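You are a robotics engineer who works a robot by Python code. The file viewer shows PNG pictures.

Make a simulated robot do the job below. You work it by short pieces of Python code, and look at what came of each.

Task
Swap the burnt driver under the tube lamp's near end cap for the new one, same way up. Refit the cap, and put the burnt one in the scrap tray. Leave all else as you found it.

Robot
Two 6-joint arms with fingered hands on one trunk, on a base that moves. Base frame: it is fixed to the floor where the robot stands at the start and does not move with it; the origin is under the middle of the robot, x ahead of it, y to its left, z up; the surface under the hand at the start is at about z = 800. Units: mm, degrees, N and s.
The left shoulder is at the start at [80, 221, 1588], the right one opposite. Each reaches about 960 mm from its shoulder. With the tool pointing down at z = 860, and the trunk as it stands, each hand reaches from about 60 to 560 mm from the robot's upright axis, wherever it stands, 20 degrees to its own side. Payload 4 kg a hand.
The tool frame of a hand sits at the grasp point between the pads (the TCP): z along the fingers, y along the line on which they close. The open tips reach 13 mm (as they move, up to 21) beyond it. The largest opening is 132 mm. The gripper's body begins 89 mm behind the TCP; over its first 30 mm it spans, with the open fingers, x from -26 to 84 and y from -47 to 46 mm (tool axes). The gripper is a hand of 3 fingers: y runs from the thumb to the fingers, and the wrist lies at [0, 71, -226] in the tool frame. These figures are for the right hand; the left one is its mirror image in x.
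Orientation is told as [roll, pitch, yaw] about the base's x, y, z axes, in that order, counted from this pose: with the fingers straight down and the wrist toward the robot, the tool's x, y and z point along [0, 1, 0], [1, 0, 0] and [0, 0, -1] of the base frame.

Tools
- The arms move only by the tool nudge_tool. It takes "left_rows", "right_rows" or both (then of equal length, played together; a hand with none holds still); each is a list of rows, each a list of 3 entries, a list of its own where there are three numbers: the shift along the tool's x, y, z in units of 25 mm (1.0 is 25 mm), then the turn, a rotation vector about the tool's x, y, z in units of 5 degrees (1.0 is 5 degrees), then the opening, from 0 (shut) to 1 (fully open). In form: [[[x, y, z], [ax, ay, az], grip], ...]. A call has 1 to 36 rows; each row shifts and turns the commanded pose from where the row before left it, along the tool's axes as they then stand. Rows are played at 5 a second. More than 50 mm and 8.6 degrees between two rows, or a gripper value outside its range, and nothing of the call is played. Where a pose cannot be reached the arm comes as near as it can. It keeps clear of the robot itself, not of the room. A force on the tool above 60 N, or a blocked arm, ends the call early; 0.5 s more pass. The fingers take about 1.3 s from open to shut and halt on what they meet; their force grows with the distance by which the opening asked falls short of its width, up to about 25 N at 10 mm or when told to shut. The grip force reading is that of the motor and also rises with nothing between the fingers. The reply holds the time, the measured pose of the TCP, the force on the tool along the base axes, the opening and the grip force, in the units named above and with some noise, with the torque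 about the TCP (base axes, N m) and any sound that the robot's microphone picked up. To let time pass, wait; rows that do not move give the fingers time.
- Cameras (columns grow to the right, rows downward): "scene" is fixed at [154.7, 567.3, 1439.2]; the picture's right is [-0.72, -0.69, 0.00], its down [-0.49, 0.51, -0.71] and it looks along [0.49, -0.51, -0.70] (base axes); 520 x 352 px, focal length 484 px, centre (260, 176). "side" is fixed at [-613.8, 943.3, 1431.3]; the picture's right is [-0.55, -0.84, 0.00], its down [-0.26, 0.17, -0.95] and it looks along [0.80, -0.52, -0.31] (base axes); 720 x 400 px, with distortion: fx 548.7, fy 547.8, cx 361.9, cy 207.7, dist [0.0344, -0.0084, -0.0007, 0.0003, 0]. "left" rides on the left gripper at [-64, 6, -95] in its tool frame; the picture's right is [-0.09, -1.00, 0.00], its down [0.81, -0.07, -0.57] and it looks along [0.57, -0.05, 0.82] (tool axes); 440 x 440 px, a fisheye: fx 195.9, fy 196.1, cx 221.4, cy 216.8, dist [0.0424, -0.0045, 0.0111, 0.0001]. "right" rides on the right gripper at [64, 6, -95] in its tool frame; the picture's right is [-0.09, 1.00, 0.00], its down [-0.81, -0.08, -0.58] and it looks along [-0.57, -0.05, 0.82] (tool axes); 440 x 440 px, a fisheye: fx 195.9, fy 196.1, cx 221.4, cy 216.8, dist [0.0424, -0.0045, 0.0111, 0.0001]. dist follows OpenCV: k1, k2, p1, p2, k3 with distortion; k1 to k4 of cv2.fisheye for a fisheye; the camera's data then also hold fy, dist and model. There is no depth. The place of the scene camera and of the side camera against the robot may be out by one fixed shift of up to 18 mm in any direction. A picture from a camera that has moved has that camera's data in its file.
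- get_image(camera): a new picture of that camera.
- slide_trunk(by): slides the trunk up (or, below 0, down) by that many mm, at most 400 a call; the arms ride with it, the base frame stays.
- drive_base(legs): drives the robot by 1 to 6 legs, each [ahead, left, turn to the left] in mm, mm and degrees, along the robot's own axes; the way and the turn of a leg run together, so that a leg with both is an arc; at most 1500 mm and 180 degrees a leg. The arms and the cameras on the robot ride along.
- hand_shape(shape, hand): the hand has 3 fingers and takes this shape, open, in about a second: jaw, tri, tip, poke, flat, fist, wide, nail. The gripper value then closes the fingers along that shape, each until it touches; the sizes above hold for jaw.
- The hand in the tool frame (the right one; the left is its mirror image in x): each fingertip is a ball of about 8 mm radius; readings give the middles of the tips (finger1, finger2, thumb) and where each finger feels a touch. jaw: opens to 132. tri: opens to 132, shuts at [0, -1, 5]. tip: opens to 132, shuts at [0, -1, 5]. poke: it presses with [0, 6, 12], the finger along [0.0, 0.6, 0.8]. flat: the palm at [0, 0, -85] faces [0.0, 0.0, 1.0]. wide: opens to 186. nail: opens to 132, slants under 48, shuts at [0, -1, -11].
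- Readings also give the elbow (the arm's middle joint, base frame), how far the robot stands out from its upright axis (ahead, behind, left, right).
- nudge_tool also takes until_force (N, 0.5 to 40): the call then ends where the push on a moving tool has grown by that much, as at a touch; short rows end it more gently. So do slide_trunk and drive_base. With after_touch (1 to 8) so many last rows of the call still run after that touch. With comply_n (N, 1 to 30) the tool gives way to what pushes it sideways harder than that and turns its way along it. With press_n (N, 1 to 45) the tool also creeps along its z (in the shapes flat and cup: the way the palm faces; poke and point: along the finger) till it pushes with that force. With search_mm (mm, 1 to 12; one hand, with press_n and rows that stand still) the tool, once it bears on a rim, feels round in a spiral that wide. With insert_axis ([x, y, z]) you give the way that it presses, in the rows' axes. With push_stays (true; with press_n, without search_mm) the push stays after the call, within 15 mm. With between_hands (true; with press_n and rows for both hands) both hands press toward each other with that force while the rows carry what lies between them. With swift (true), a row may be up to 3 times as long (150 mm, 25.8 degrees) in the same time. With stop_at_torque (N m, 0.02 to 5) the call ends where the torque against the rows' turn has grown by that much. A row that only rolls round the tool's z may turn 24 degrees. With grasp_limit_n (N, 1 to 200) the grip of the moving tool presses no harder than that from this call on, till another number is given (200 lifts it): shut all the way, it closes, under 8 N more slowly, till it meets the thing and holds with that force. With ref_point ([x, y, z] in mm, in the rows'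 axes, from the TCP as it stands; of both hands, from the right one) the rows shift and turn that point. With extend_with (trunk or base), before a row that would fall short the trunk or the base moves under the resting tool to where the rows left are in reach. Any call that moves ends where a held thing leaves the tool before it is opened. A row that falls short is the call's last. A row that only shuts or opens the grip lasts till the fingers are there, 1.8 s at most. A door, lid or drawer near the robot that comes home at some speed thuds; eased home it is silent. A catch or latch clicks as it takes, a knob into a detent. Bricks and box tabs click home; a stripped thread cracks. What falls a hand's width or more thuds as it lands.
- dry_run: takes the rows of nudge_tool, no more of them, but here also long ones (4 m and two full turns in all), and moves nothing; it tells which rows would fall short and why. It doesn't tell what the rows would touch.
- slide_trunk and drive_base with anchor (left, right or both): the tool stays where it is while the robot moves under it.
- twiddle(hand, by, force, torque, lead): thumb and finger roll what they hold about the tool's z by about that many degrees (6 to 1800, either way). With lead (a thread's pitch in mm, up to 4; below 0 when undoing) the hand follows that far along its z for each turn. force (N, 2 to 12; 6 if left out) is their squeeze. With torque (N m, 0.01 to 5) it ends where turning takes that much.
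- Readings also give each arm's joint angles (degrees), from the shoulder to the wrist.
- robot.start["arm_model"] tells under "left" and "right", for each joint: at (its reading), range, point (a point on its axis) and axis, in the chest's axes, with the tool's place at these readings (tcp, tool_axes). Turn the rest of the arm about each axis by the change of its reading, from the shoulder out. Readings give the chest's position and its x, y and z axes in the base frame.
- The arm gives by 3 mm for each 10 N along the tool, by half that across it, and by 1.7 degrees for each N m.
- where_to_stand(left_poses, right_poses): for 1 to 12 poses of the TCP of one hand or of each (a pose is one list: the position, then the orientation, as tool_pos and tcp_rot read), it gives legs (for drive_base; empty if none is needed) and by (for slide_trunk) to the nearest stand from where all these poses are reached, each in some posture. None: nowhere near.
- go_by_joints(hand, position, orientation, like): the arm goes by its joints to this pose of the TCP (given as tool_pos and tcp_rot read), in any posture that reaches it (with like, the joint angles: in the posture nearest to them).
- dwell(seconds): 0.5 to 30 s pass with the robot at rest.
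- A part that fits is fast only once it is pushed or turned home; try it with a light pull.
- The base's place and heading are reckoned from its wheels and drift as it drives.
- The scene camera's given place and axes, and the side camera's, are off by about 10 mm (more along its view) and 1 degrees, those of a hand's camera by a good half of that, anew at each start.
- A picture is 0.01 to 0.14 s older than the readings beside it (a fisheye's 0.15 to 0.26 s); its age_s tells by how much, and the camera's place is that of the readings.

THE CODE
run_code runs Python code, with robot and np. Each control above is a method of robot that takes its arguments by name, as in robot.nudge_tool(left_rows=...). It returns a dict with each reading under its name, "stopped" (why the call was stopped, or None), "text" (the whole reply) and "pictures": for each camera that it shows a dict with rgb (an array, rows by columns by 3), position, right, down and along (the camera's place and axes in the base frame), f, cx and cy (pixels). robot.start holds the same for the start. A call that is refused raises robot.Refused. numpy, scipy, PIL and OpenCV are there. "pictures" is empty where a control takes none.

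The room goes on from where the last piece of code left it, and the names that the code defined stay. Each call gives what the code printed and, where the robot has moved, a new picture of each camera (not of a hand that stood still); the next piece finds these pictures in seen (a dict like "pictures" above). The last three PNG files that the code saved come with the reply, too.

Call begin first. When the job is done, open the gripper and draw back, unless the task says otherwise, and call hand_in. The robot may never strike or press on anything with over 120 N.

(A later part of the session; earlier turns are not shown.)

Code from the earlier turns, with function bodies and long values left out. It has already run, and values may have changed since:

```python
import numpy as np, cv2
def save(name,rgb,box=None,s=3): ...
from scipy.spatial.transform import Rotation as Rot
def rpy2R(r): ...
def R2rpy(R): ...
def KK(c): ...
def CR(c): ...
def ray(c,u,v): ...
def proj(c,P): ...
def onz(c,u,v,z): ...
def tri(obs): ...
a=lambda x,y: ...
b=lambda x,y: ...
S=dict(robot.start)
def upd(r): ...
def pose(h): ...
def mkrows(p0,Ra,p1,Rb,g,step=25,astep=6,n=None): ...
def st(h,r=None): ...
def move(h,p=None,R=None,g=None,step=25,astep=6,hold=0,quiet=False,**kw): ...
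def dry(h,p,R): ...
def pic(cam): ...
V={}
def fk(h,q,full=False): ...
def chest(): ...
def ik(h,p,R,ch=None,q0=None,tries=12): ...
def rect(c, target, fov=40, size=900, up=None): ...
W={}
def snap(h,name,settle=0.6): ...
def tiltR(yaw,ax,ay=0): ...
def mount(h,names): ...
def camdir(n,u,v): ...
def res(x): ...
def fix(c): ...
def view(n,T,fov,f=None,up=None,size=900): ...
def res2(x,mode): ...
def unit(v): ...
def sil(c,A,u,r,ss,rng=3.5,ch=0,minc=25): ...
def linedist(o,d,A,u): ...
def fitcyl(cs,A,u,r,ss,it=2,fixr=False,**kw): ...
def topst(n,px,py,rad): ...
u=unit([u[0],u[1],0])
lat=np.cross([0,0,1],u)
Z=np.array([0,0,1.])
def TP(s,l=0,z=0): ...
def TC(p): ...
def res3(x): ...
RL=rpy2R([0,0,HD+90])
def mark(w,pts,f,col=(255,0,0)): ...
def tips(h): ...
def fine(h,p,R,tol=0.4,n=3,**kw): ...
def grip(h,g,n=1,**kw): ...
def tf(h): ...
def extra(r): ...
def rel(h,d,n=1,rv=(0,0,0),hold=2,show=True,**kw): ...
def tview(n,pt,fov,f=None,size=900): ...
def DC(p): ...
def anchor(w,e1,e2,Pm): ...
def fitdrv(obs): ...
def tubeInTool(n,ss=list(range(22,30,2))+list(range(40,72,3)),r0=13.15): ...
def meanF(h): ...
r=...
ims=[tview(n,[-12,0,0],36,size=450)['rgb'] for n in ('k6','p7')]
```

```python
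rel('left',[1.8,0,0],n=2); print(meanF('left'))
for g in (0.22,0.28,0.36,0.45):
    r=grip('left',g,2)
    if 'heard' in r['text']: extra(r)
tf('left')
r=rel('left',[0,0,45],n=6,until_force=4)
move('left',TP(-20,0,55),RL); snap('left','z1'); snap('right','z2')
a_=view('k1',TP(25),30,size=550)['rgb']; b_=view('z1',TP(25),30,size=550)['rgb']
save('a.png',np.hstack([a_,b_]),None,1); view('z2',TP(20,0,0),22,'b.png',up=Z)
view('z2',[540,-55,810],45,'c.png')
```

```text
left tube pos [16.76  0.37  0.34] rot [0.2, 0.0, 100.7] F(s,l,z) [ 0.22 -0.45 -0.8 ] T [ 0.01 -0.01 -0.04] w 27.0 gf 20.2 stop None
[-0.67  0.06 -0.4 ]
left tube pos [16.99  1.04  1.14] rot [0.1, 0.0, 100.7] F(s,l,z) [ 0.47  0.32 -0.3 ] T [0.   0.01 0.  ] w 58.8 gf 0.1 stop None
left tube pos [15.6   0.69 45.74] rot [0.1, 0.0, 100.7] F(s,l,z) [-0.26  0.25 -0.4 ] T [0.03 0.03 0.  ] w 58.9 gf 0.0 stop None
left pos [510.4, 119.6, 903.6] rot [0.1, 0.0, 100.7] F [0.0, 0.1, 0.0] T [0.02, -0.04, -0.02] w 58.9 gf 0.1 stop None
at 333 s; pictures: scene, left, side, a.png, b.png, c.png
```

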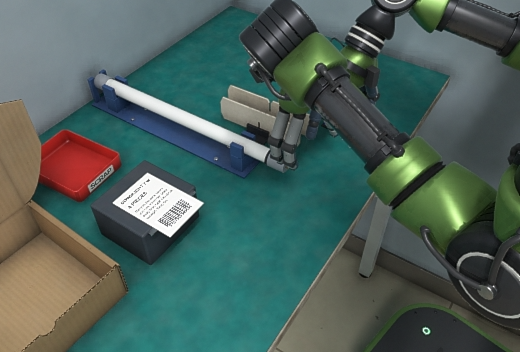

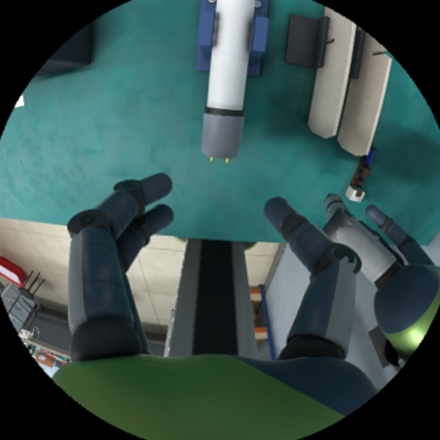

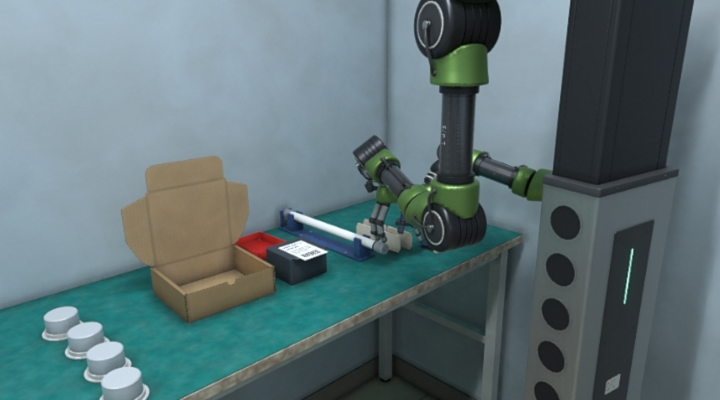

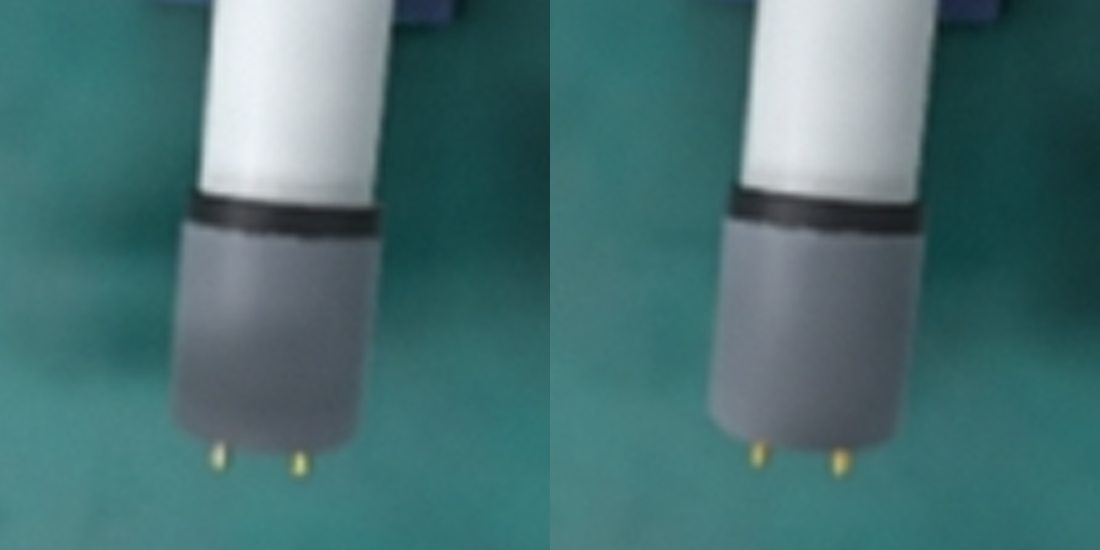

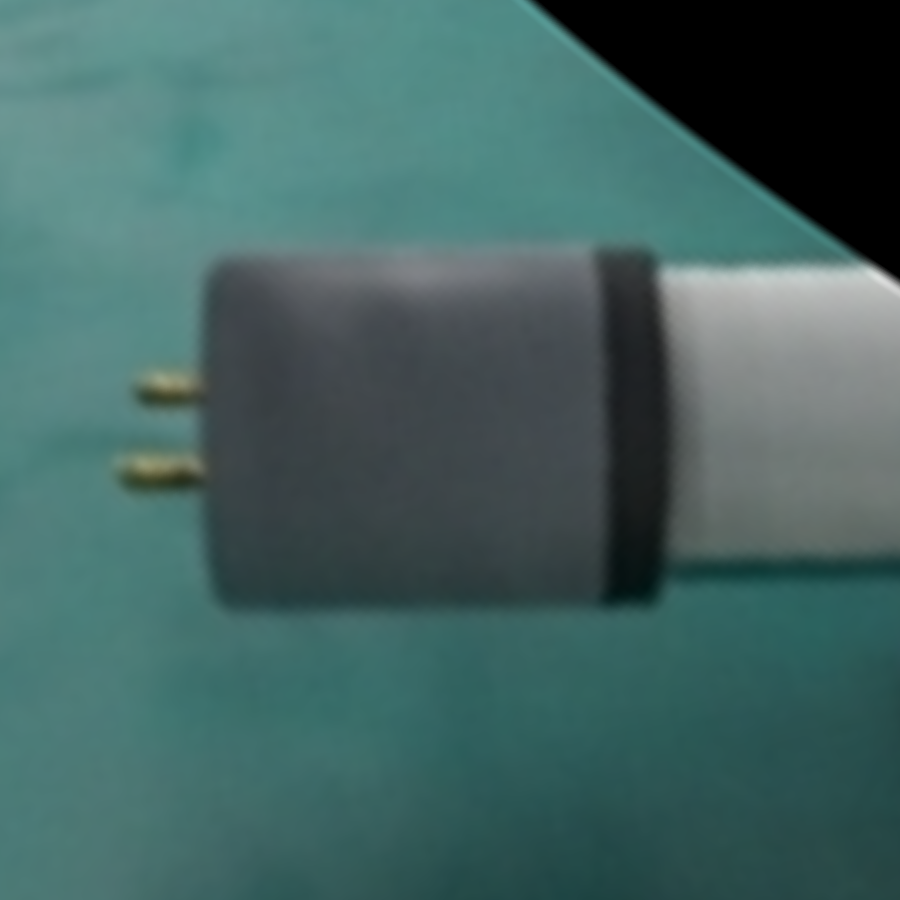

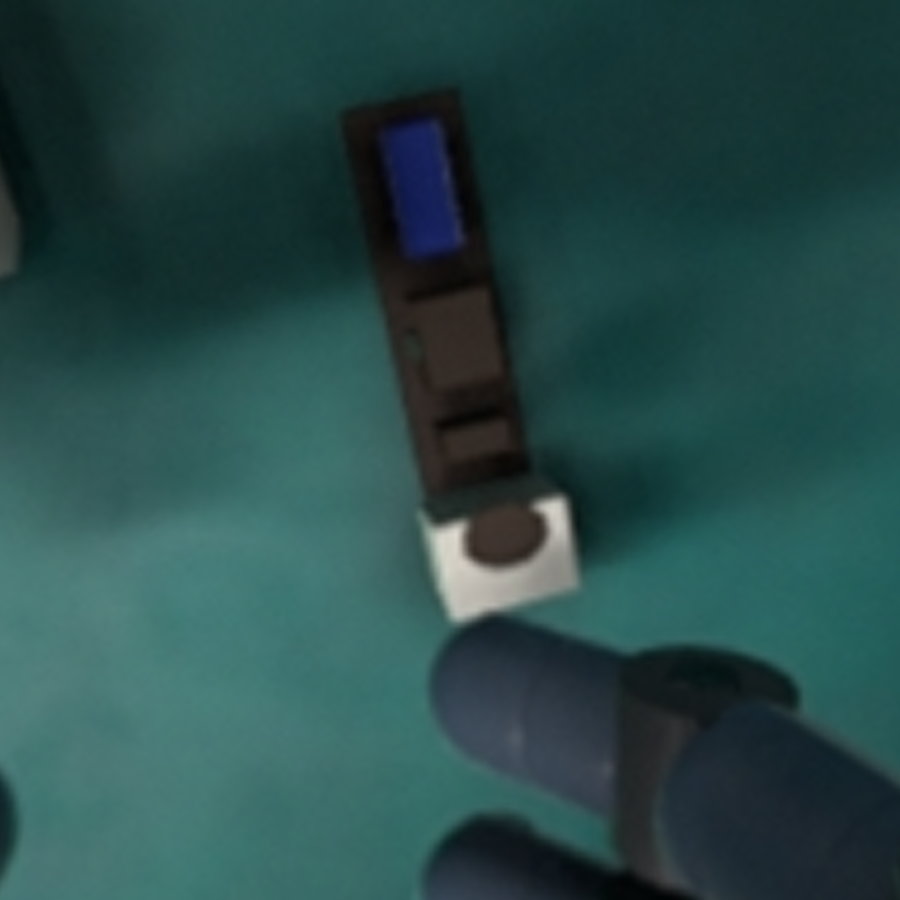

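```python
bw=np.mean([onz(W['b12'],*q,814.7) for q in ((457,590),(569,535),(606,614),(497,666))],0)
bt=np.mean([onz(W['b12'],*q,801.6) for q in ((314,256),(404,208))],0)
bh=np.degrees(np.arctan2(*(bt-bw)[[1,0]])); print(bw,bt,bh,np.linalg.norm((bt-bw)[:2]))
tr=[onz(V['l2'],q[0]/2.3,q[1]/2.3,830) for q in ((176,268),(322,246),(312,20))]; print(tr)
print(ik('left',[bw[0],bw[1],815],[0,0,bh+90],tries=1))
for y in (100,130,150): print(y,ik('left',[820,345,825],[0,0,y],tries=1),ik('left',[820,345,920],[0,0,y],tries=1))
move('right',[516,-22,910],[0,0,-96]); move('right',[600,-150,930],[0,0,-80]);
dry('right',[520,-260,930],[0,0,-90])
```

```text
[524.68 -60.58 814.7 ] [587.77 -52.34 801.6 ] 7.440549491599965 63.623179836661805
[array([751.35, 397.18, 830.  ]), array([776.09, 294.29, 830.  ]), array([903.36, 325.81, 830.  ])]
[array([-31.92,   2.9 ,  90.87,  32.22, -69.19, 124.35])]
100 [] [array([ 16.98,  57.79,  18.85,  39.88, -84.3 ,  76.13])]
130 [] [array([ 16.52,  42.87,  47.67,  37.49, -75.7 , 108.79])]
150 [array([ 15.24,  44.28,  28.65,  37.25, -48.99, 115.77])] [array([ 15.24,  38.06,  56.31,  29.76, -66.97, 129.68])]
right pos [516.6, -20.3, 909.7] rot [0.1, -0.2, -96.0] F [-0.5, 0.9, -0.6] T [-0.01, 0.01, -0.01] w 39.1 gf 0.1 stop None
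right pos [598.9, -150.8, 930.3] rot [0.0, 0.3, -80.0] F [-0.3, -0.9, -0.6] T [0.0, -0.01, 0.0] w 39.1 gf 0.1 stop None
right hand would fall short: row 2, 3 (row 2: joint 5 at its end (1 is at the shoulder); short by 23.0 mm and 1.0 degrees; the last pose is in reach with the trunk moved by 50.0 mm; with extend_with the robot looks for a place from which the rows are in reach)
right fingertips at the last pose, as now bent (base frame): [[532.0, -288.0, 922.0], [508.0, -288.0, 923.0], [520.0, -231.0, 924.0]]
at 336 s; pictures: scene, right, side
```

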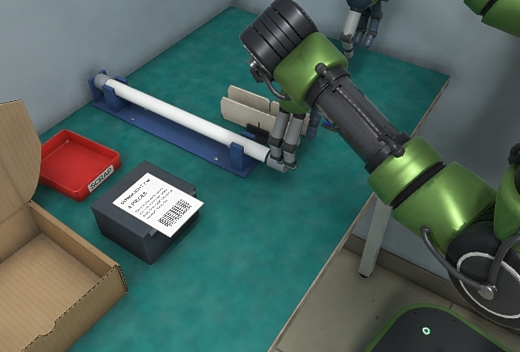

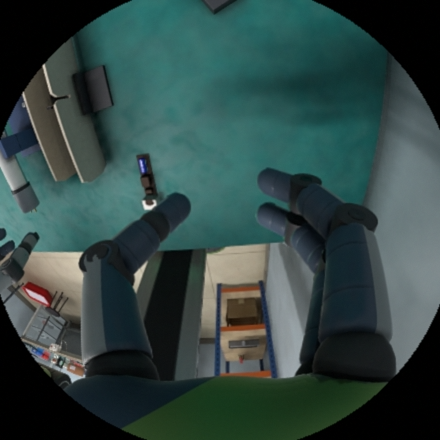

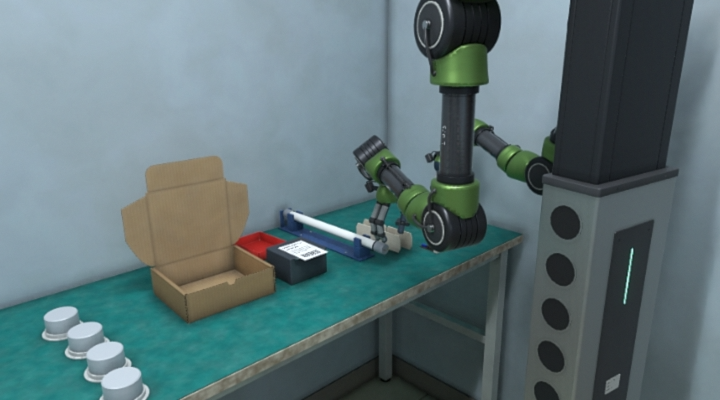

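```python
move('right',[720,-170,940],[0,0,-135])
RB=rpy2R([0,0,bh+90]); bu=unit((bt-bw)*[1,1,0]); bl=np.cross(Z,bu)
pB=bw.copy()+bl*0.5; pB[2]=816
move('left',[505,0,900],RB,g=0.3)
move('left',pB+Z*30,RB,step=15,hold=2); snap('left','y1')
w=view('y1',bw+bu*15,55); mark(w,tips('left')+[bw+bu*a_*7.1+bl*b_*9.6 for a_ in (1,-1) for b_ in (1,-1)]+[bt],'a.png')
```

```text
right pos [720.6, -169.6, 939.2] rot [-0.3, 0.0, -135.0] F [-0.6, -0.1, 0.0] T [0.01, -0.01, -0.01] w 39.1 gf 0.1 stop None
left pos [505.6, 1.0, 898.5] rot [-0.1, 0.0, 97.2] F [0.1, -0.4, 0.6] T [-0.02, 0.03, 0.0] w 38.9 gf 0.0 stop None
left pos [526.6, -60.7, 845.5] rot [-0.1, -0.1, 97.2] F [0.0, -0.1, 0.4] T [0.0, 0.03, -0.03] w 38.9 gf 0.0 stop None
at 344 s; pictures: scene, right, left, side, a.png
```

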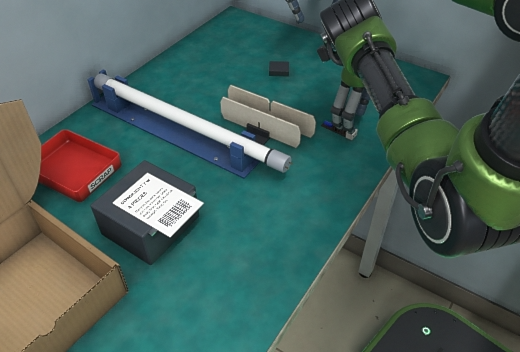

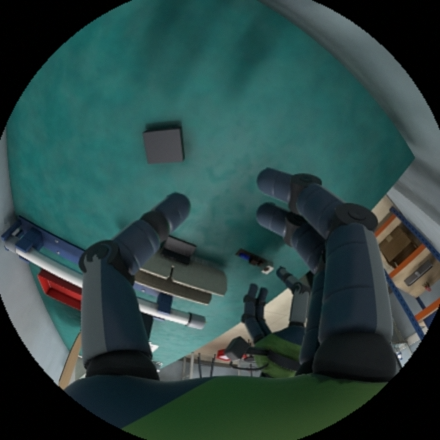

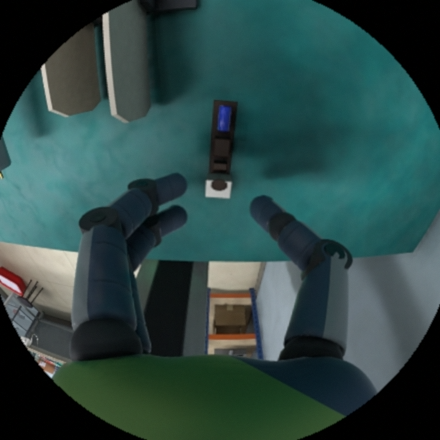

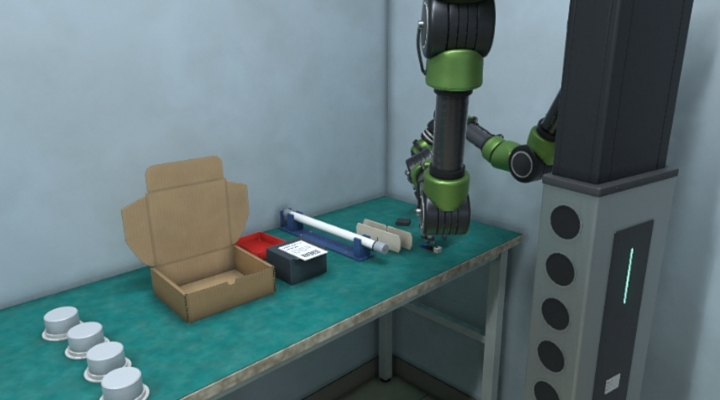

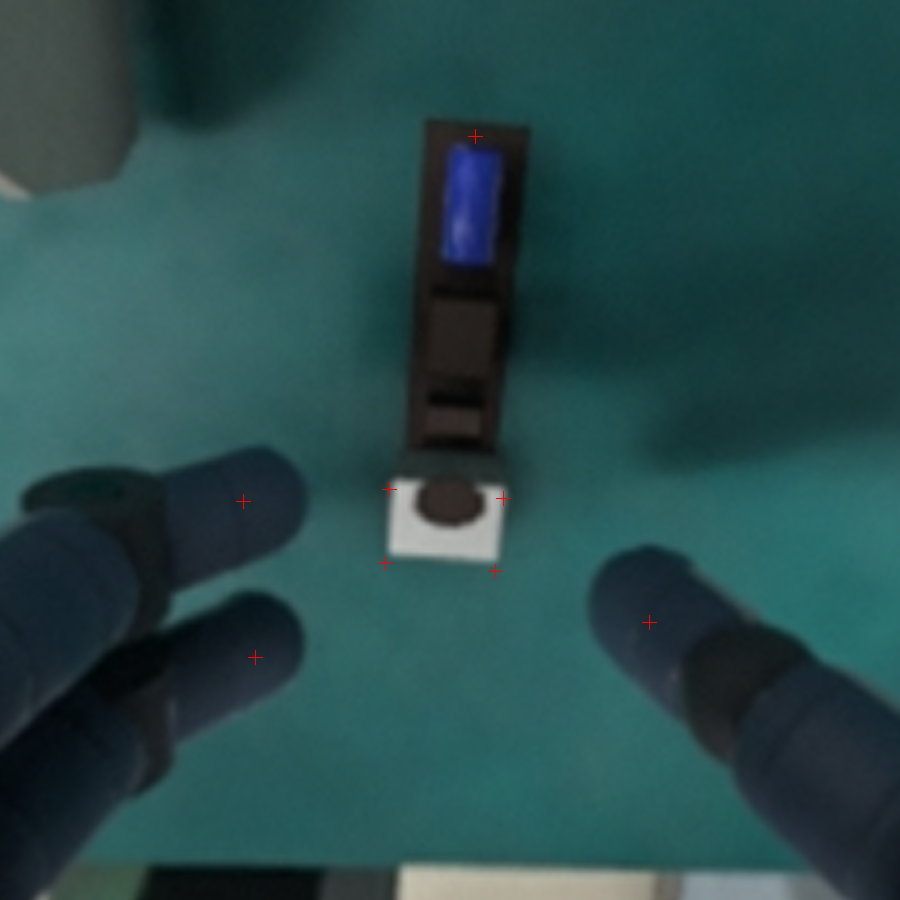

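```python
pB=bw+bu*1.0+bl*0.3; pB[2]=824
move('left',pB,RB,step=8)
pB[2]=810; r=move('left',pB,RB,step=1.5,until_force=2.5)
p,R=pose('left'); move('left',p+Z*1.5,R,hold=2)
r=grip('left',0.0,9,grasp_limit_n=6); st('left'); extra(r)
r=grip('left',0.0,3,grasp_limit_n=10); st('left')
p,R=pose('left'); r=move('left',p+Z*12,R,step=4,hold=3); extra(r)
snap('left','y2'); tview('y2',[-25,0,5],60,'a.png')
```

```text
left pos [524.6, -59.7, 824.1] rot [-0.2, -0.1, 97.6] F [-0.3, 0.1, 0.6] T [0.01, 0.0, 0.0] w 38.9 gf 0.0 stop None
left pos [523.8, -60.0, 815.0] rot [0.4, 0.1, 97.6] F [-0.5, -0.5, 0.6] T [-0.02, -0.01, 0.02] w 40.1 gf 0.1 stop stopped in row 10 (left hand): the force on the tool changed by as much as was asked; the commanded pose now lies on the row's line, as far along as the tool got
left pos [522.9, -60.5, 816.3] rot [0.3, 0.1, 97.6] F [0.2, -0.2, -0.1] T [0.01, 0.02, 0.01] w 40.1 gf 0.1 stop None
left pos [525.0, -61.0, 817.7] rot [0.4, 0.1, 97.6] F [0.5, 0.5, 0.8] T [-0.01, 0.0, 0.01] w 12.8 gf 3.8 stop None
  > left_mean force: [0.07, -0.02, 0.38]
  > left_touch: [[-7.3, 10.8, 5.2], [8.2, 11.8, 4.7], [0.0, -7.4, 3.9]]
  > right_mean force: [0.03, 0.09, -0.11]
  > left joints allow a turn about the tool's z of: [80.0, -30.0]
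left pos [524.9, -61.1, 817.4] rot [0.4, 0.1, 97.6] F [-0.2, 0.2, 0.5] T [0.0, -0.03, 0.03] w 12.7 gf 8.7 stop None
left pos [524.8, -59.7, 828.4] rot [0.4, 0.1, 97.6] F [0.8, 0.4, -0.4] T [0.01, 0.0, -0.02] w 12.8 gf 9.4 stop None
  > left_mean force: [0.12, 0.22, -0.38]
  > left_touch: [[-8.3, 10.9, 5.2], [7.7, 10.7, 5.2], [-0.3, -7.9, 3.4]]
  > right_mean force: [-0.01, 0.2, 0.13]
  > left joints allow a turn about the tool's z of: [70.0, -30.0]
at 354 s; pictures: scene, left, side, a.png
```

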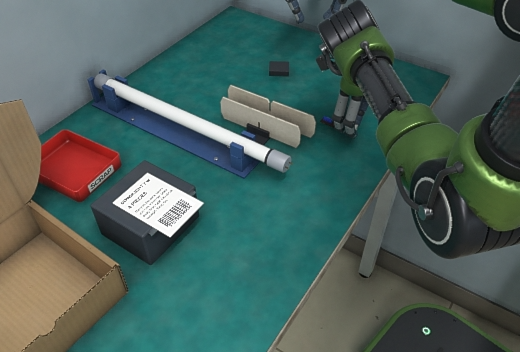

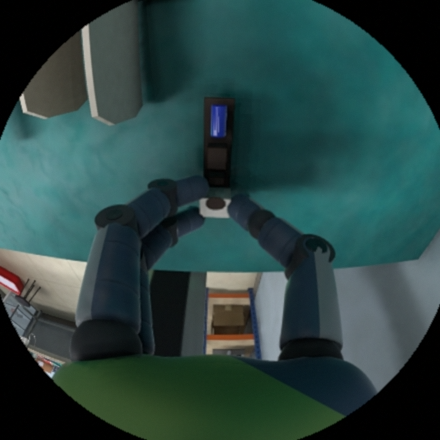

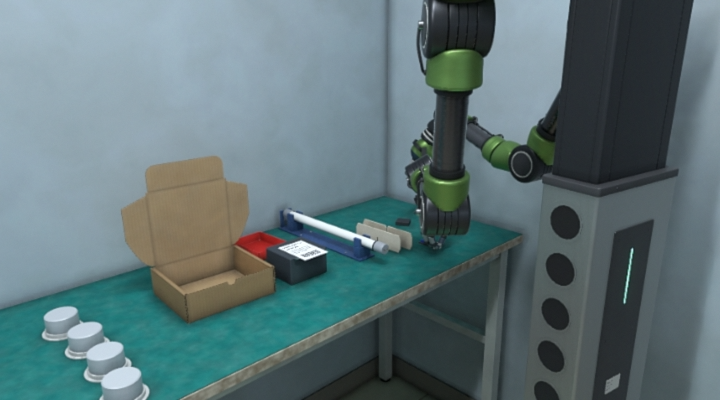

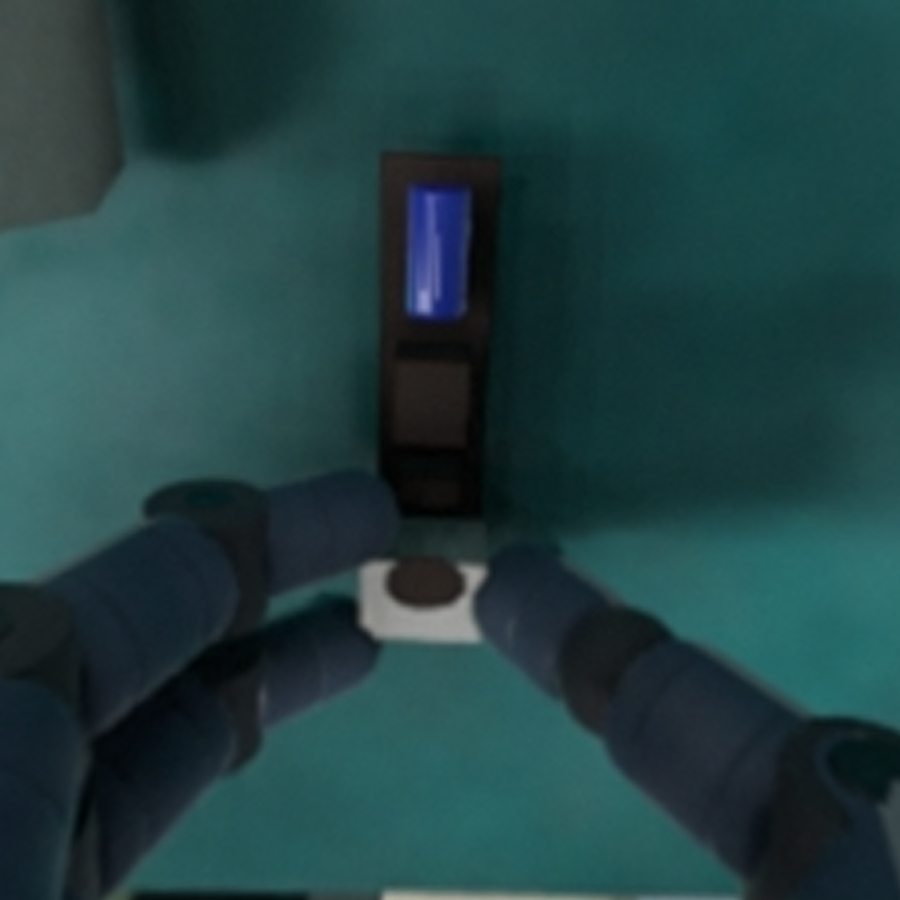

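```python
p,R=pose('left'); r=move('left',[p[0],p[1],816.5],R,step=1.5,until_force=2.0)
for g in (0.16,0.24): grip('left',g,2)
p,R=pose('left'); r=move('left',[p[0],p[1],811],R,step=1.0,until_force=2.0)
p,R=pose('left'); 
r=grip('left',0.0,8,grasp_limit_n=6); st('left'); extra(r); print(S['left_fingertips'])
r=grip('left',0.0,3,grasp_limit_n=10); st('left')
p,R=pose('left'); r=move('left',p+Z*14,R,step=4,hold=3); extra(r)
snap('left','y3'); snap('left','y4',3)
save('a.png',np.hstack([tview(n,[-20,0,5],50,size=450)['rgb'] for n in ('y2','y3','y4')]),None,1)
```

```text
left pos [524.8, -60.4, 817.4] rot [0.4, 0.1, 97.6] F [0.1, -0.2, 0.7] T [0.04, -0.01, 0.0] w 12.8 gf 9.2 stop None
left pos [524.6, -60.7, 815.1] rot [0.4, 0.0, 97.6] F [-0.5, 0.7, -0.8] T [0.01, 0.01, -0.02] w 31.0 gf 0.2 stop stopped in row 5 (left hand): the force on the tool changed by as much as was asked; the commanded pose now lies on the row's line, as far along as the tool got
left pos [524.9, -61.8, 815.8] rot [0.4, 0.1, 97.6] F [0.0, -0.4, -0.1] T [-0.02, -0.01, 0.01] w 11.9 gf 6.0 stop None
  > left_mean force: [-0.07, -0.14, 0.4]
  > left_touch: [[-8.7, 7.9, 4.7], [7.6, 9.2, 6.6], [0.9, -8.9, 4.7]]
  > right_mean force: [0.07, 0.05, 0.13]
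  > left joints allow a turn about the tool's z of: [80.0, -30.0]
[[-11.5, 13.2, 4.6], [12.5, 13.3, 5.7], [-0.3, -15.9, 3.9]]
left pos [524.9, -61.8, 815.7] rot [0.4, 0.1, 97.6] F [0.0, 0.2, 0.3] T [0.01, 0.0, 0.0] w 12.9 gf 10.0 stop None
left pos [523.8, -60.7, 828.6] rot [0.4, 0.1, 97.6] F [-0.1, 0.0, 0.4] T [0.01, 0.0, -0.02] w 12.8 gf 9.8 stop None
  > left_mean force: [-0.08, -0.12, -0.29]
  > left_touch: [[-9.3, 9.5, 3.8], [7.7, 9.7, 5.2], [0.9, -9.4, 4.3]]
  > right_mean force: [0.18, 0.37, 0.05]
  > left joints allow a turn about the tool's z of: [70.0, -30.0]
at 368 s; pictures: scene, side, a.png
```

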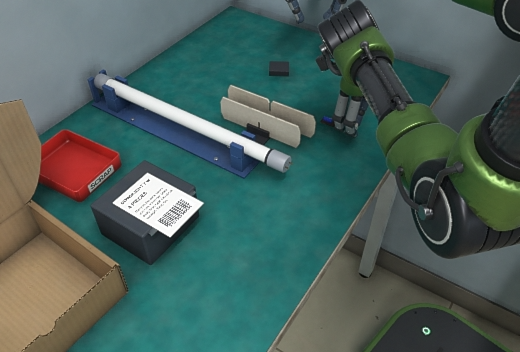

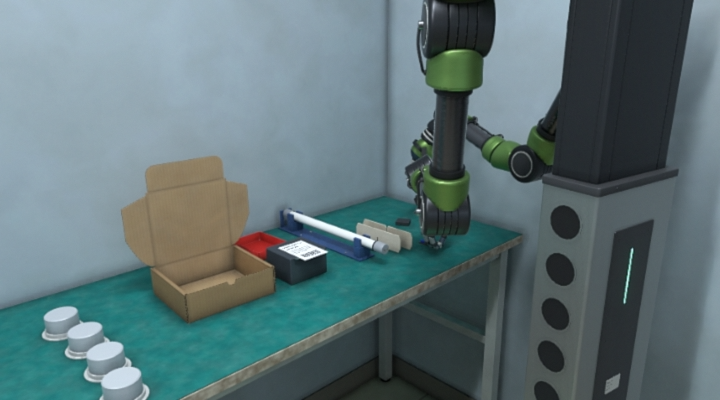

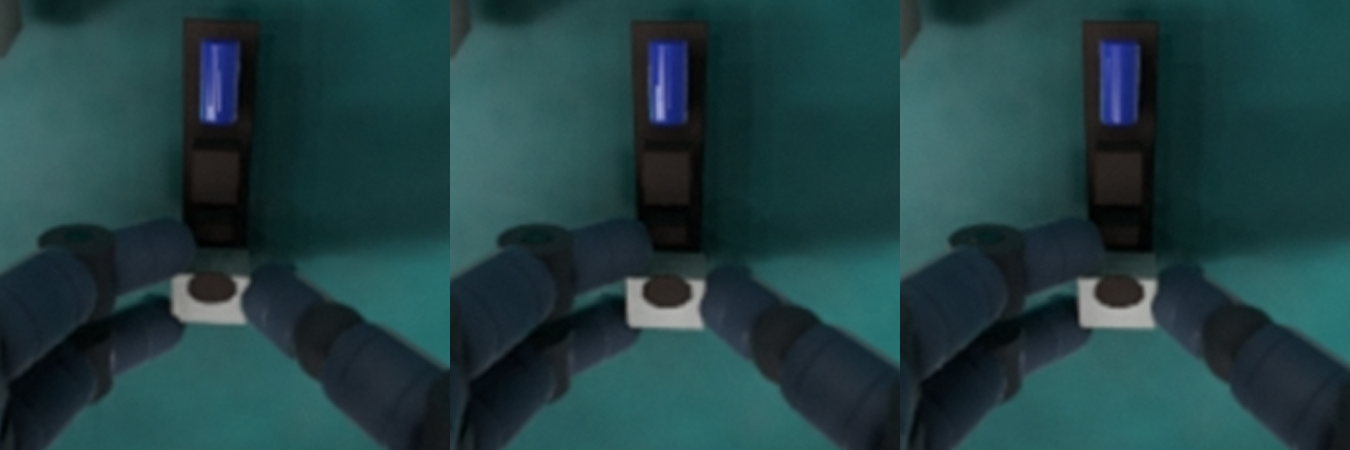

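```python
p,R=pose('left'); move('left',[p[0]-5,p[1],915],R,step=10)
move('left',[510,150,920],[0,0,104],step=15)
move('left',[740,290,925],[0,0,104],step=15); snap('left','y5')
move('left',[770,320,925],[0,0,104],step=15); snap('left','y6')
view('y6',[830,380,820],95,'a.png')
cp,cR=chest()
for dz in (0,-40,-80,-120): print(dz,[ik('left',[802,355,z],[0,0,104],ch=(cp+[0,0,dz],cR),tries=1) for z in (818,900)], ik('right',S['right_tool_pos'],S['right_tcp_rot'],ch=(cp+[0,0,dz],cR),tries=1))
```

```text
left pos [521.4, -59.7, 914.6] rot [0.3, 0.2, 97.6] F [0.2, -0.1, -0.1] T [0.01, -0.02, 0.0] w 12.2 gf 10.2 stop None
left pos [508.4, 148.6, 920.7] rot [0.1, 0.1, 103.7] F [0.0, -0.8, 0.3] T [0.01, -0.01, -0.01] w 12.7 gf 9.8 stop None
left pos [740.1, 291.3, 925.2] rot [-0.3, -0.2, 104.0] F [-0.3, -0.3, 0.2] T [0.0, -0.04, -0.01] w 12.7 gf 9.7 stop None
left pos [769.4, 321.8, 924.6] rot [0.3, 0.1, 104.0] F [0.1, 0.5, -0.2] T [0.0, 0.0, -0.02] w 12.7 gf 10.8 stop None
0 [[], [array([ 18.45,  48.78,  33.53,  39.93, -87.  ,  81.64])]] [array([  0.08,  19.12,  90.5 ,  27.65, -80.34, 137.59])]
-40 [[], [array([ 18.45,  46.54,  44.54,  39.97, -93.72,  87.27])]] [array([  0.08,  20.85,  94.85,  27.31, -85.74, 140.42])]
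-80 [[array([ 18.45,  48.99,  32.79,  39.95, -86.59,  81.3 ])], [array([ 18.45,  46.23,  51.8 ,  40.47, -99.03,  91.77])]] [array([  0.08,  23.17,  98.45,  27.23, -91.  , 143.13])]
-120 [[array([ 18.45,  46.6 ,  44.11,  39.95, -93.43,  87.02])], [array([  18.45,   46.97,   57.09,   41.26, -103.6 ,   95.8 ])]] [array([  0.07,  26.05, 101.33,  27.39, -96.11, 145.78])]
at 382 s; pictures: scene, left, side, a.png
```

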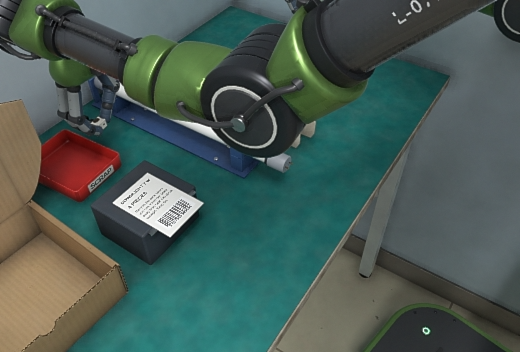

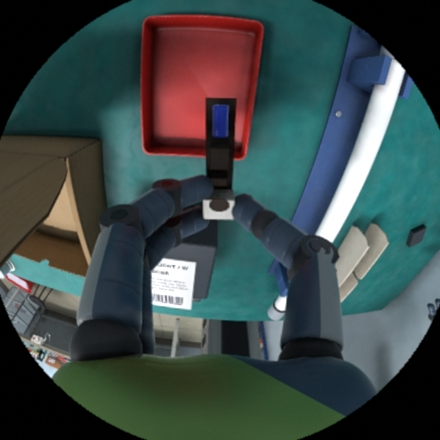

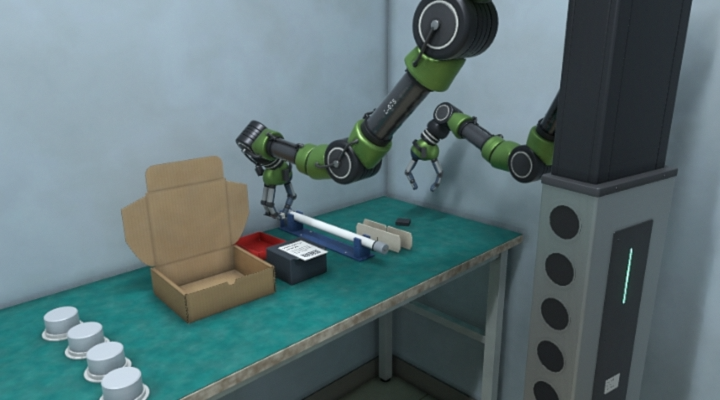

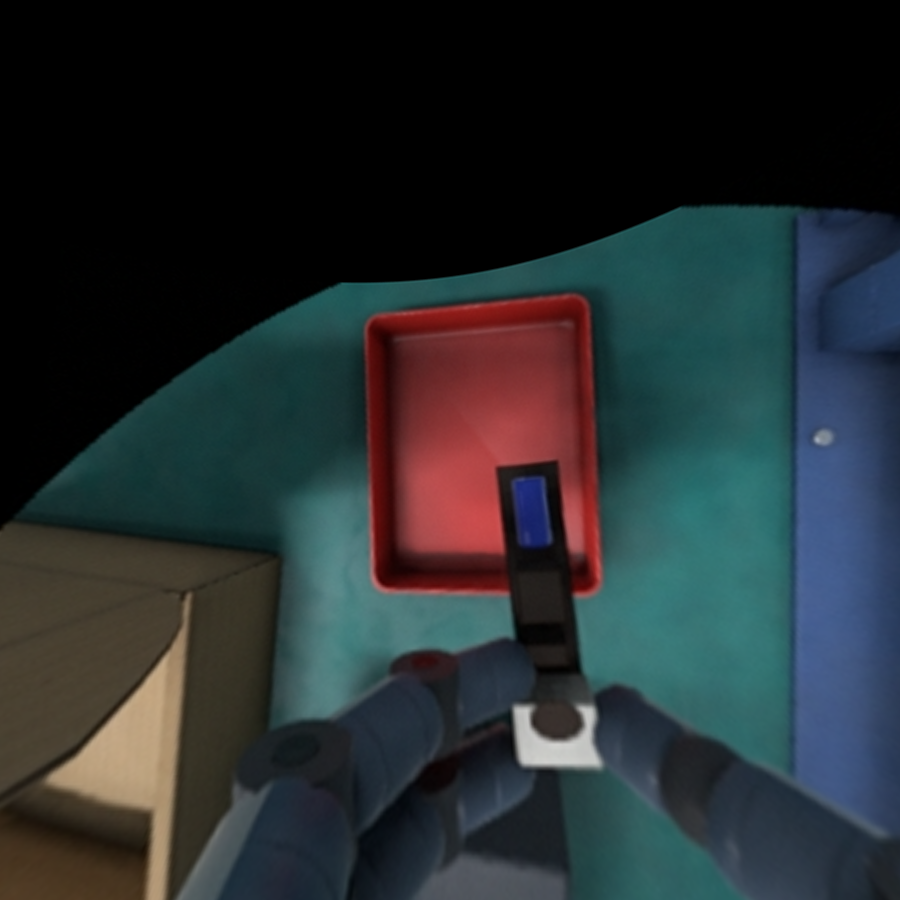

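```python
y5,y6=fix(V['y5']),fix(V['y6'])
save('a.png',np.hstack([y5['rgb'][100:330,0:160],y6['rgb'][100:330,0:160]]),None,3.5)
save('b.png',seen['side']['rgb'],(110,110,330,330),4)
trc=[onz(W['y6'],*q,830) for q in ((366,316),(588,292),(603,596),(375,594))]; print(trc,np.mean(trc,0))
s_=seen['side']; c_=seen['scene']
print('hinge',tri([(s_,236,244),(c_,29,201)]))
print('flap top inner',tri([(s_,225,181),(c_,0,104)]))
print('flap top outer',tri([(s_,247,184),(c_,22,100)]))
print('flap low outer',tri([(s_,247,217),(c_,41,143)]))
print('ref box near corner',tri([(s_,274,266),(c_,118,264)]))
print('hinge by hand cam',onz(W['y6'],185,594,855), onz(W['y6'],280,555,800))
```

```text
[array([888.07, 434.53, 830.  ]), array([914.26, 329.72, 830.  ]), array([779.84, 296.13, 830.  ]), array([752.45, 400.66, 830.  ])] [833.66 365.26 830.  ]
hinge (array([800.24, 443.78, 851.98]), [2.7, 2.7])
flap top inner (array([ 832.53,  431.65, 1024.44]), [21.0, 21.0])
flap top outer (array([ 819.45,  389.11, 1015.95]), [5.3, 5.3])
flap low outer (array([853.8 , 380.5 , 905.51]), [7.5, 7.5])
ref box near corner (array([587.09, 419.57, 857.49]), [6.1, 6.1])
hinge by hand cam [737.78 485.07 855.  ] [747.15 472.62 800.  ]
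at 382 s; pictures: a.png, b.png
```

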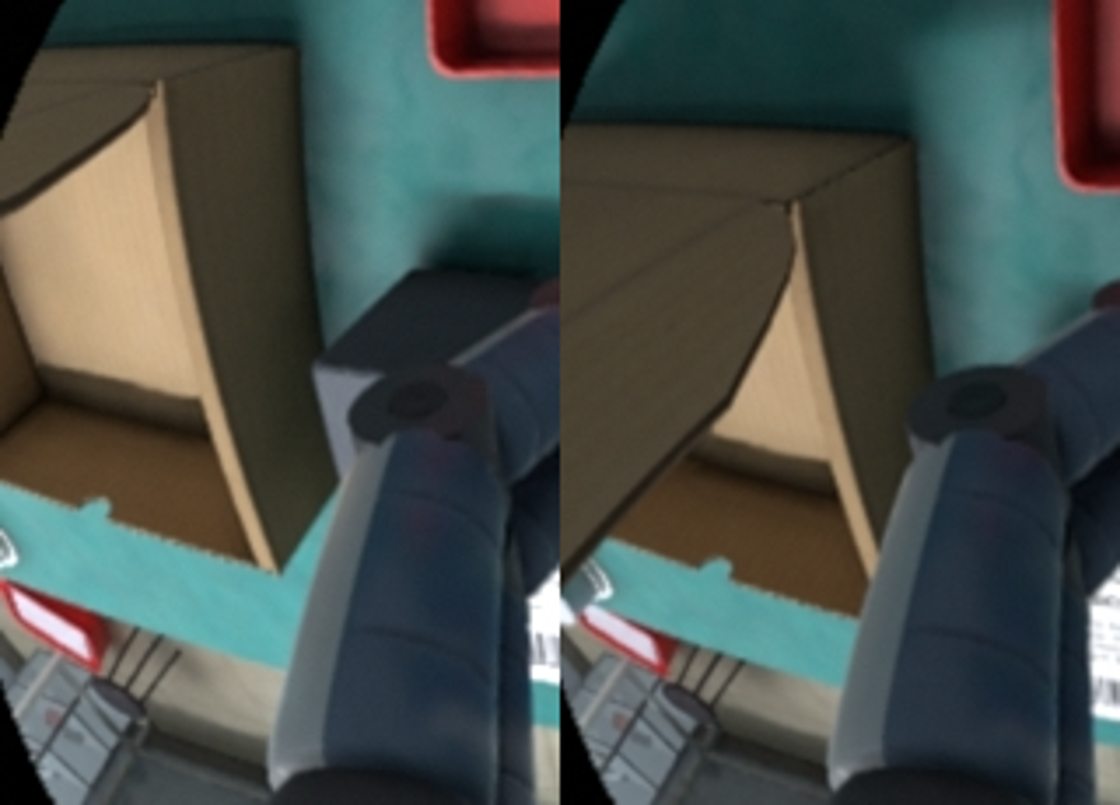

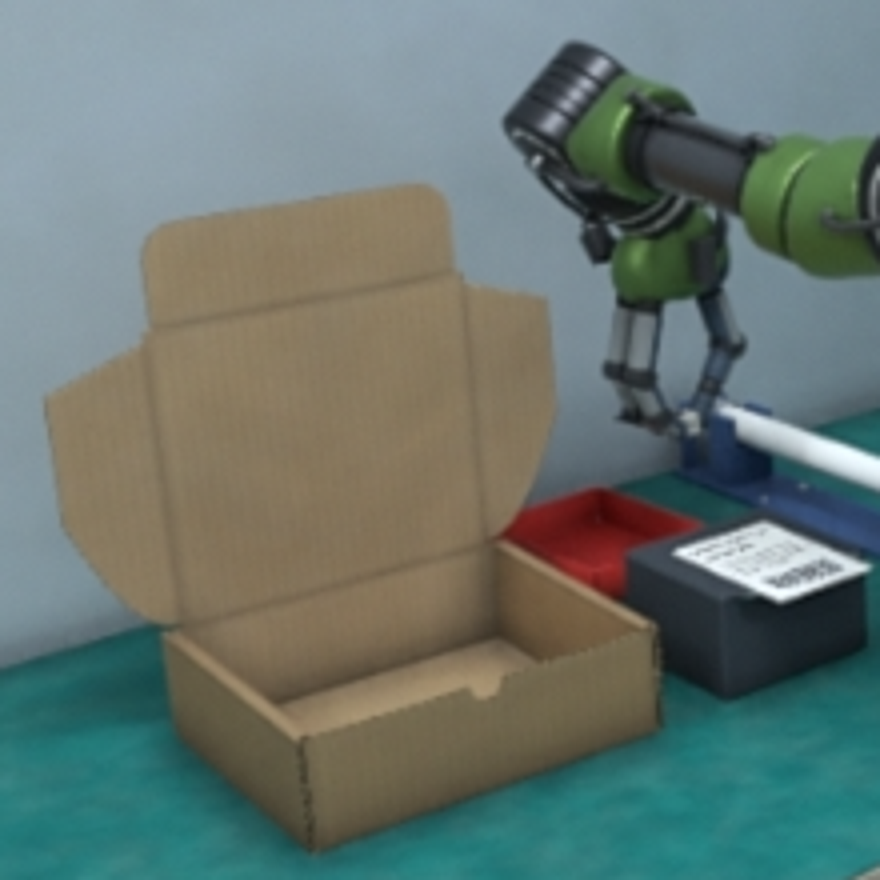

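```python
Hg,e=tri([(y5,158/3.5,100+82/3.5),(y6,793/3.5-160,100+204/3.5)]); print('hinge',Hg,e)
o,d=ray(y6,793/3.5-160,100+204/3.5); t_=((np.array([747.15,472.6])-o[:2])@d[:2])/(d[:2]@d[:2]); Hg=o+d*t_; print(Hg)
sa=anchor(s_,(235,244.5),(235,244.5),Hg)
K,e=tri([(sa,248.7,210),(y6,48.6,214)]); print('flap kink',K,e)
for nm,q in (('flap top outer',(246.5,184.5)),('lid top',(225,178)),('tuck top',(221,158))):
    o,d=ray(sa,*q); print(nm,[ (o+d*(x_-o[0])/d[0]).round(0) for x_ in (720,750,780,810)])
print(S['left_joint angles'])
```

```text
hinge [747.69 468.99 871.9 ] [0.4, 0.4]
[745.82 471.71 869.19]
 shift [-0.84  3.49 -5.03] dia 0.0
flap kink [756.43 420.15 955.73] [1.9, 1.9]
flap top outer [array([ 720.,  437., 1040.]), array([ 750.,  426., 1032.]), array([ 780.,  414., 1023.]), array([ 810.,  403., 1014.])]
lid top [array([ 720.,  494., 1066.]), array([ 750.,  483., 1058.]), array([ 780.,  473., 1050.]), array([ 810.,  463., 1042.])]
tuck top [array([ 720.,  500., 1119.]), array([ 750.,  490., 1112.]), array([ 780.,  480., 1105.]), array([ 810.,  470., 1098.])]
[16.3, 35.8, 0.0, 61.8, 40.4, -97.3, 93.1]
at 382 s; pictures: none, as the robot has not moved
```

```python
RT=Rot.from_rotvec(np.radians(8)*np.array([np.cos(np.radians(5)),np.sin(np.radians(5)),0])).as_matrix()@rpy2R([0,0,185])
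pT=np.array([850,347,818.]); print('wrist',pT+RT@np.array([0,71,-226]),'cam',pT+RT@np.array([-84,0,-100]),'nose',pT+RT@np.array([-64,0,15]))
for z in (818,925): print(ik('left',[850,347,z],RT,ch=(cp+[0,0,-80],cR),tries=1))
move('left',[775,285,928],[0,0,110],step=12)
move('left',[790,280,928],[0,0,145],step=12,astep=4)
move('left',[835,310,928],RT,step=12,astep=4)
r=upd(robot.slide_trunk(by=-80,anchor='both')); st('left'); st('right'); extra(r); print(S['left_joint angles'],S['left_elbow'])
move('left',[850,345,905],RT,step=10,hold=2,until_force=3)
snap('left','y7'); view('y7',[840,375,815],80,'a.png')
save('b.png',pic('side')['rgb'],(170,90,390,310),4)
```

```text
wrist [ 782.01  309.48 1041.8 ] cam [843.96 416.   928.72] nose [844.29 412.22 812.05]
[]
[]
left pos [772.7, 283.3, 928.2] rot [-0.1, 0.2, 110.3] F [-0.5, 0.4, -1.0] T [0.03, 0.02, 0.0] w 12.7 gf 10.2 stop None
left pos [792.8, 278.4, 929.4] rot [-0.1, 0.3, 145.0] F [-0.2, -0.3, -0.3] T [0.01, -0.05, -0.01] w 12.7 gf 9.9 stop None
left pos [828.8, 310.4, 926.6] rot [-7.5, -0.6, -179.6] F [-0.2, 0.1, -0.3] T [0.0, -0.01, 0.01] w 12.7 gf 10.3 stop None
left pos [829.2, 311.3, 928.2] rot [-7.6, -0.5, -179.5] F [0.2, -0.2, -1.0] T [-0.01, 0.01, 0.01] w 12.7 gf 9.3 stop None
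right pos [720.1, -171.4, 939.2] rot [-0.3, 0.0, -135.0] F [-0.7, -0.5, 0.5] T [0.02, 0.01, -0.03] w 39.1 gf 0.0 stop None
  > left_touch: [[-9.3, 7.8, 4.9], [7.8, 8.6, 4.8], [-0.1, -9.7, 4.0]]
[5.8, 35.6, 0.0, 75.8, -2.4, -71.2, 171.7] [429.4, 246.9, 1064.9]
left pos [846.1, 339.9, 910.6] rot [-7.7, -0.1, -176.8] F [-0.2, 0.2, 0.7] T [0.01, 0.03, -0.01] w 12.6 gf 10.0 stop None
at 393 s; pictures: scene, left, side, a.png, b.png
```

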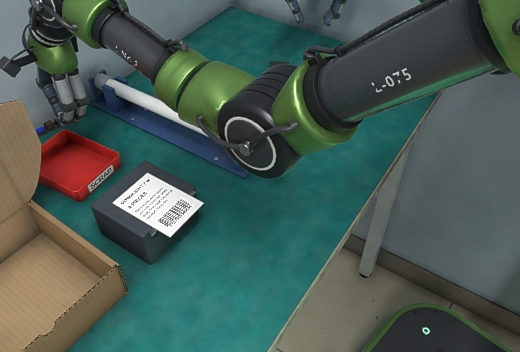

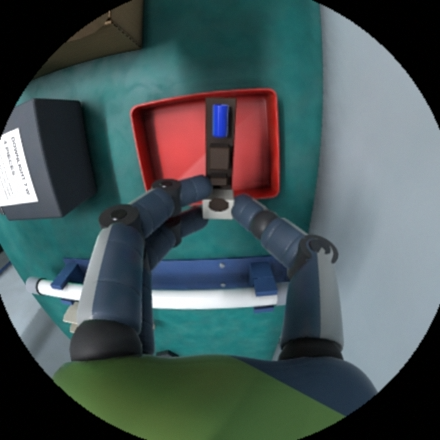

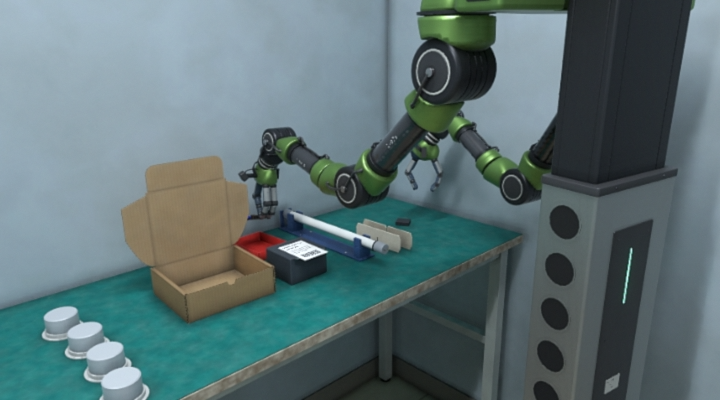

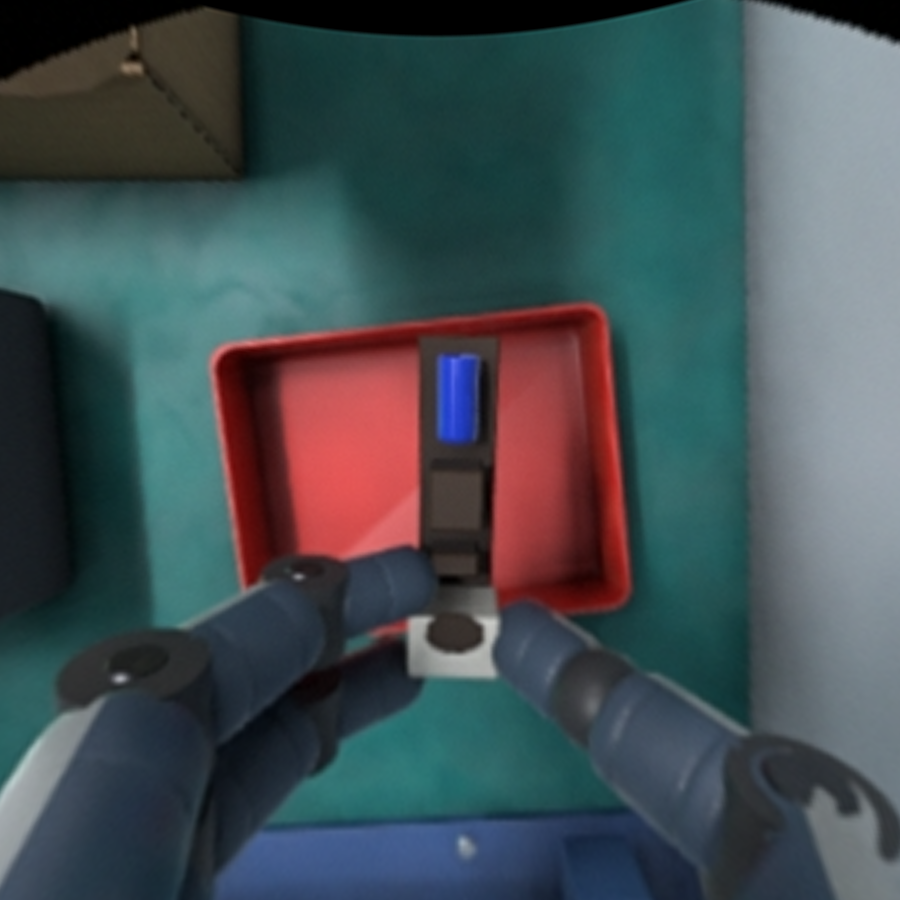

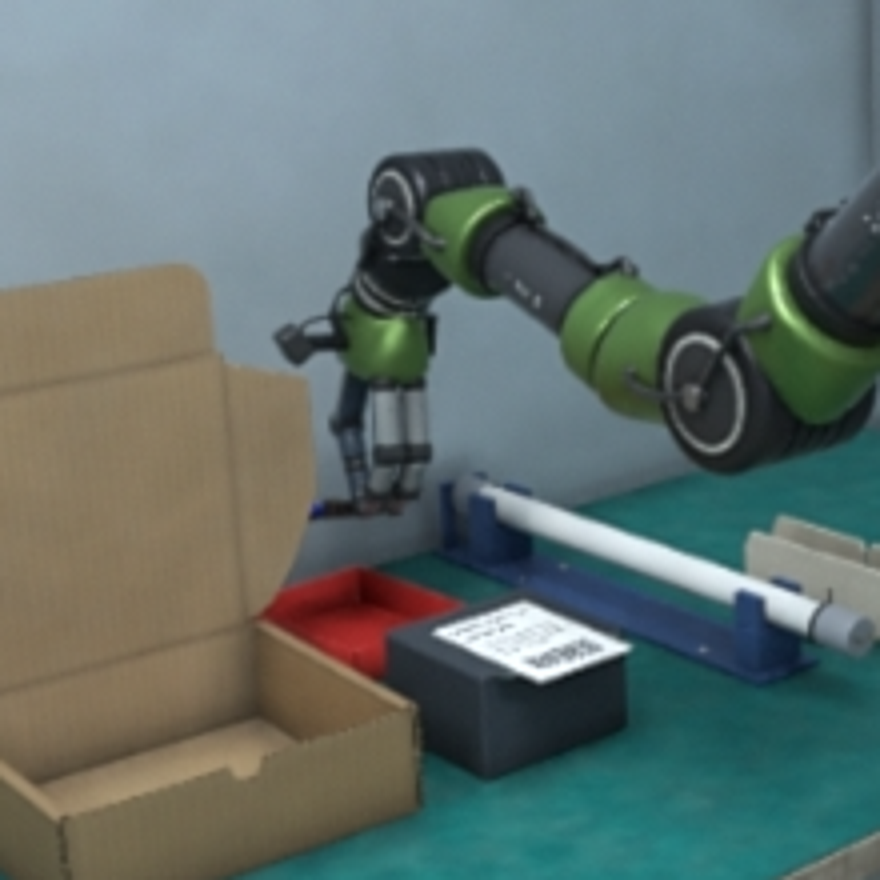

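```python
c3=[onz(W['y7'],*q,830) for q in ((210,348),(605,302),(634,609))]; tcn=(c3[0]+c3[2])/2; print(c3,tcn)
RT=Rot.from_rotvec(np.radians(7)*np.array([1,0,0])).as_matrix()@rpy2R([0,0,174])
hd=-RT[:,0]*[1,1,0]; pT=(tcn+np.mean(trc,0))/2+12*np.array([.968,.25,0])-23*unit(hd); pT[2]=835
print(pT,'wrist',pT+RT@np.array([0,71,-226])); dry('left',pT-Z*22,RT)
r=move('left',pT+Z*35,RT,step=8,until_force=3)
if not r['stopped']:
    snap('left','y8'); w=view('y8',[840,375,815],80); nose=pT+RT@np.array([-64,0,15])
    mark(w,[[pT[0],pT[1],803],[nose[0],nose[1],803]],'a.png')
    save('b.png',pic('side')['rgb'],(170,90,390,310),4)
```

```text
[array([751.2 , 400.58, 830.  ]), array([886.61, 434.64, 830.  ]), array([914.03, 327.64, 830.  ])] [832.62 364.11 830.  ]
[842.33 344.81 835.  ] wrist [ 771.72  324.64 1060.22]
every row is in reach
left fingertips at the last pose, as now bent (base frame): [[831.0, 359.0, 809.0], [828.0, 335.0, 806.0], [858.0, 344.0, 808.0]]
left pos [841.8, 345.5, 868.8] rot [-6.6, -0.7, 173.9] F [0.0, 0.1, -0.7] T [0.01, 0.0, -0.01] w 12.6 gf 10.1 stop None
at 395 s; pictures: scene, left, side, a.png, b.png
```

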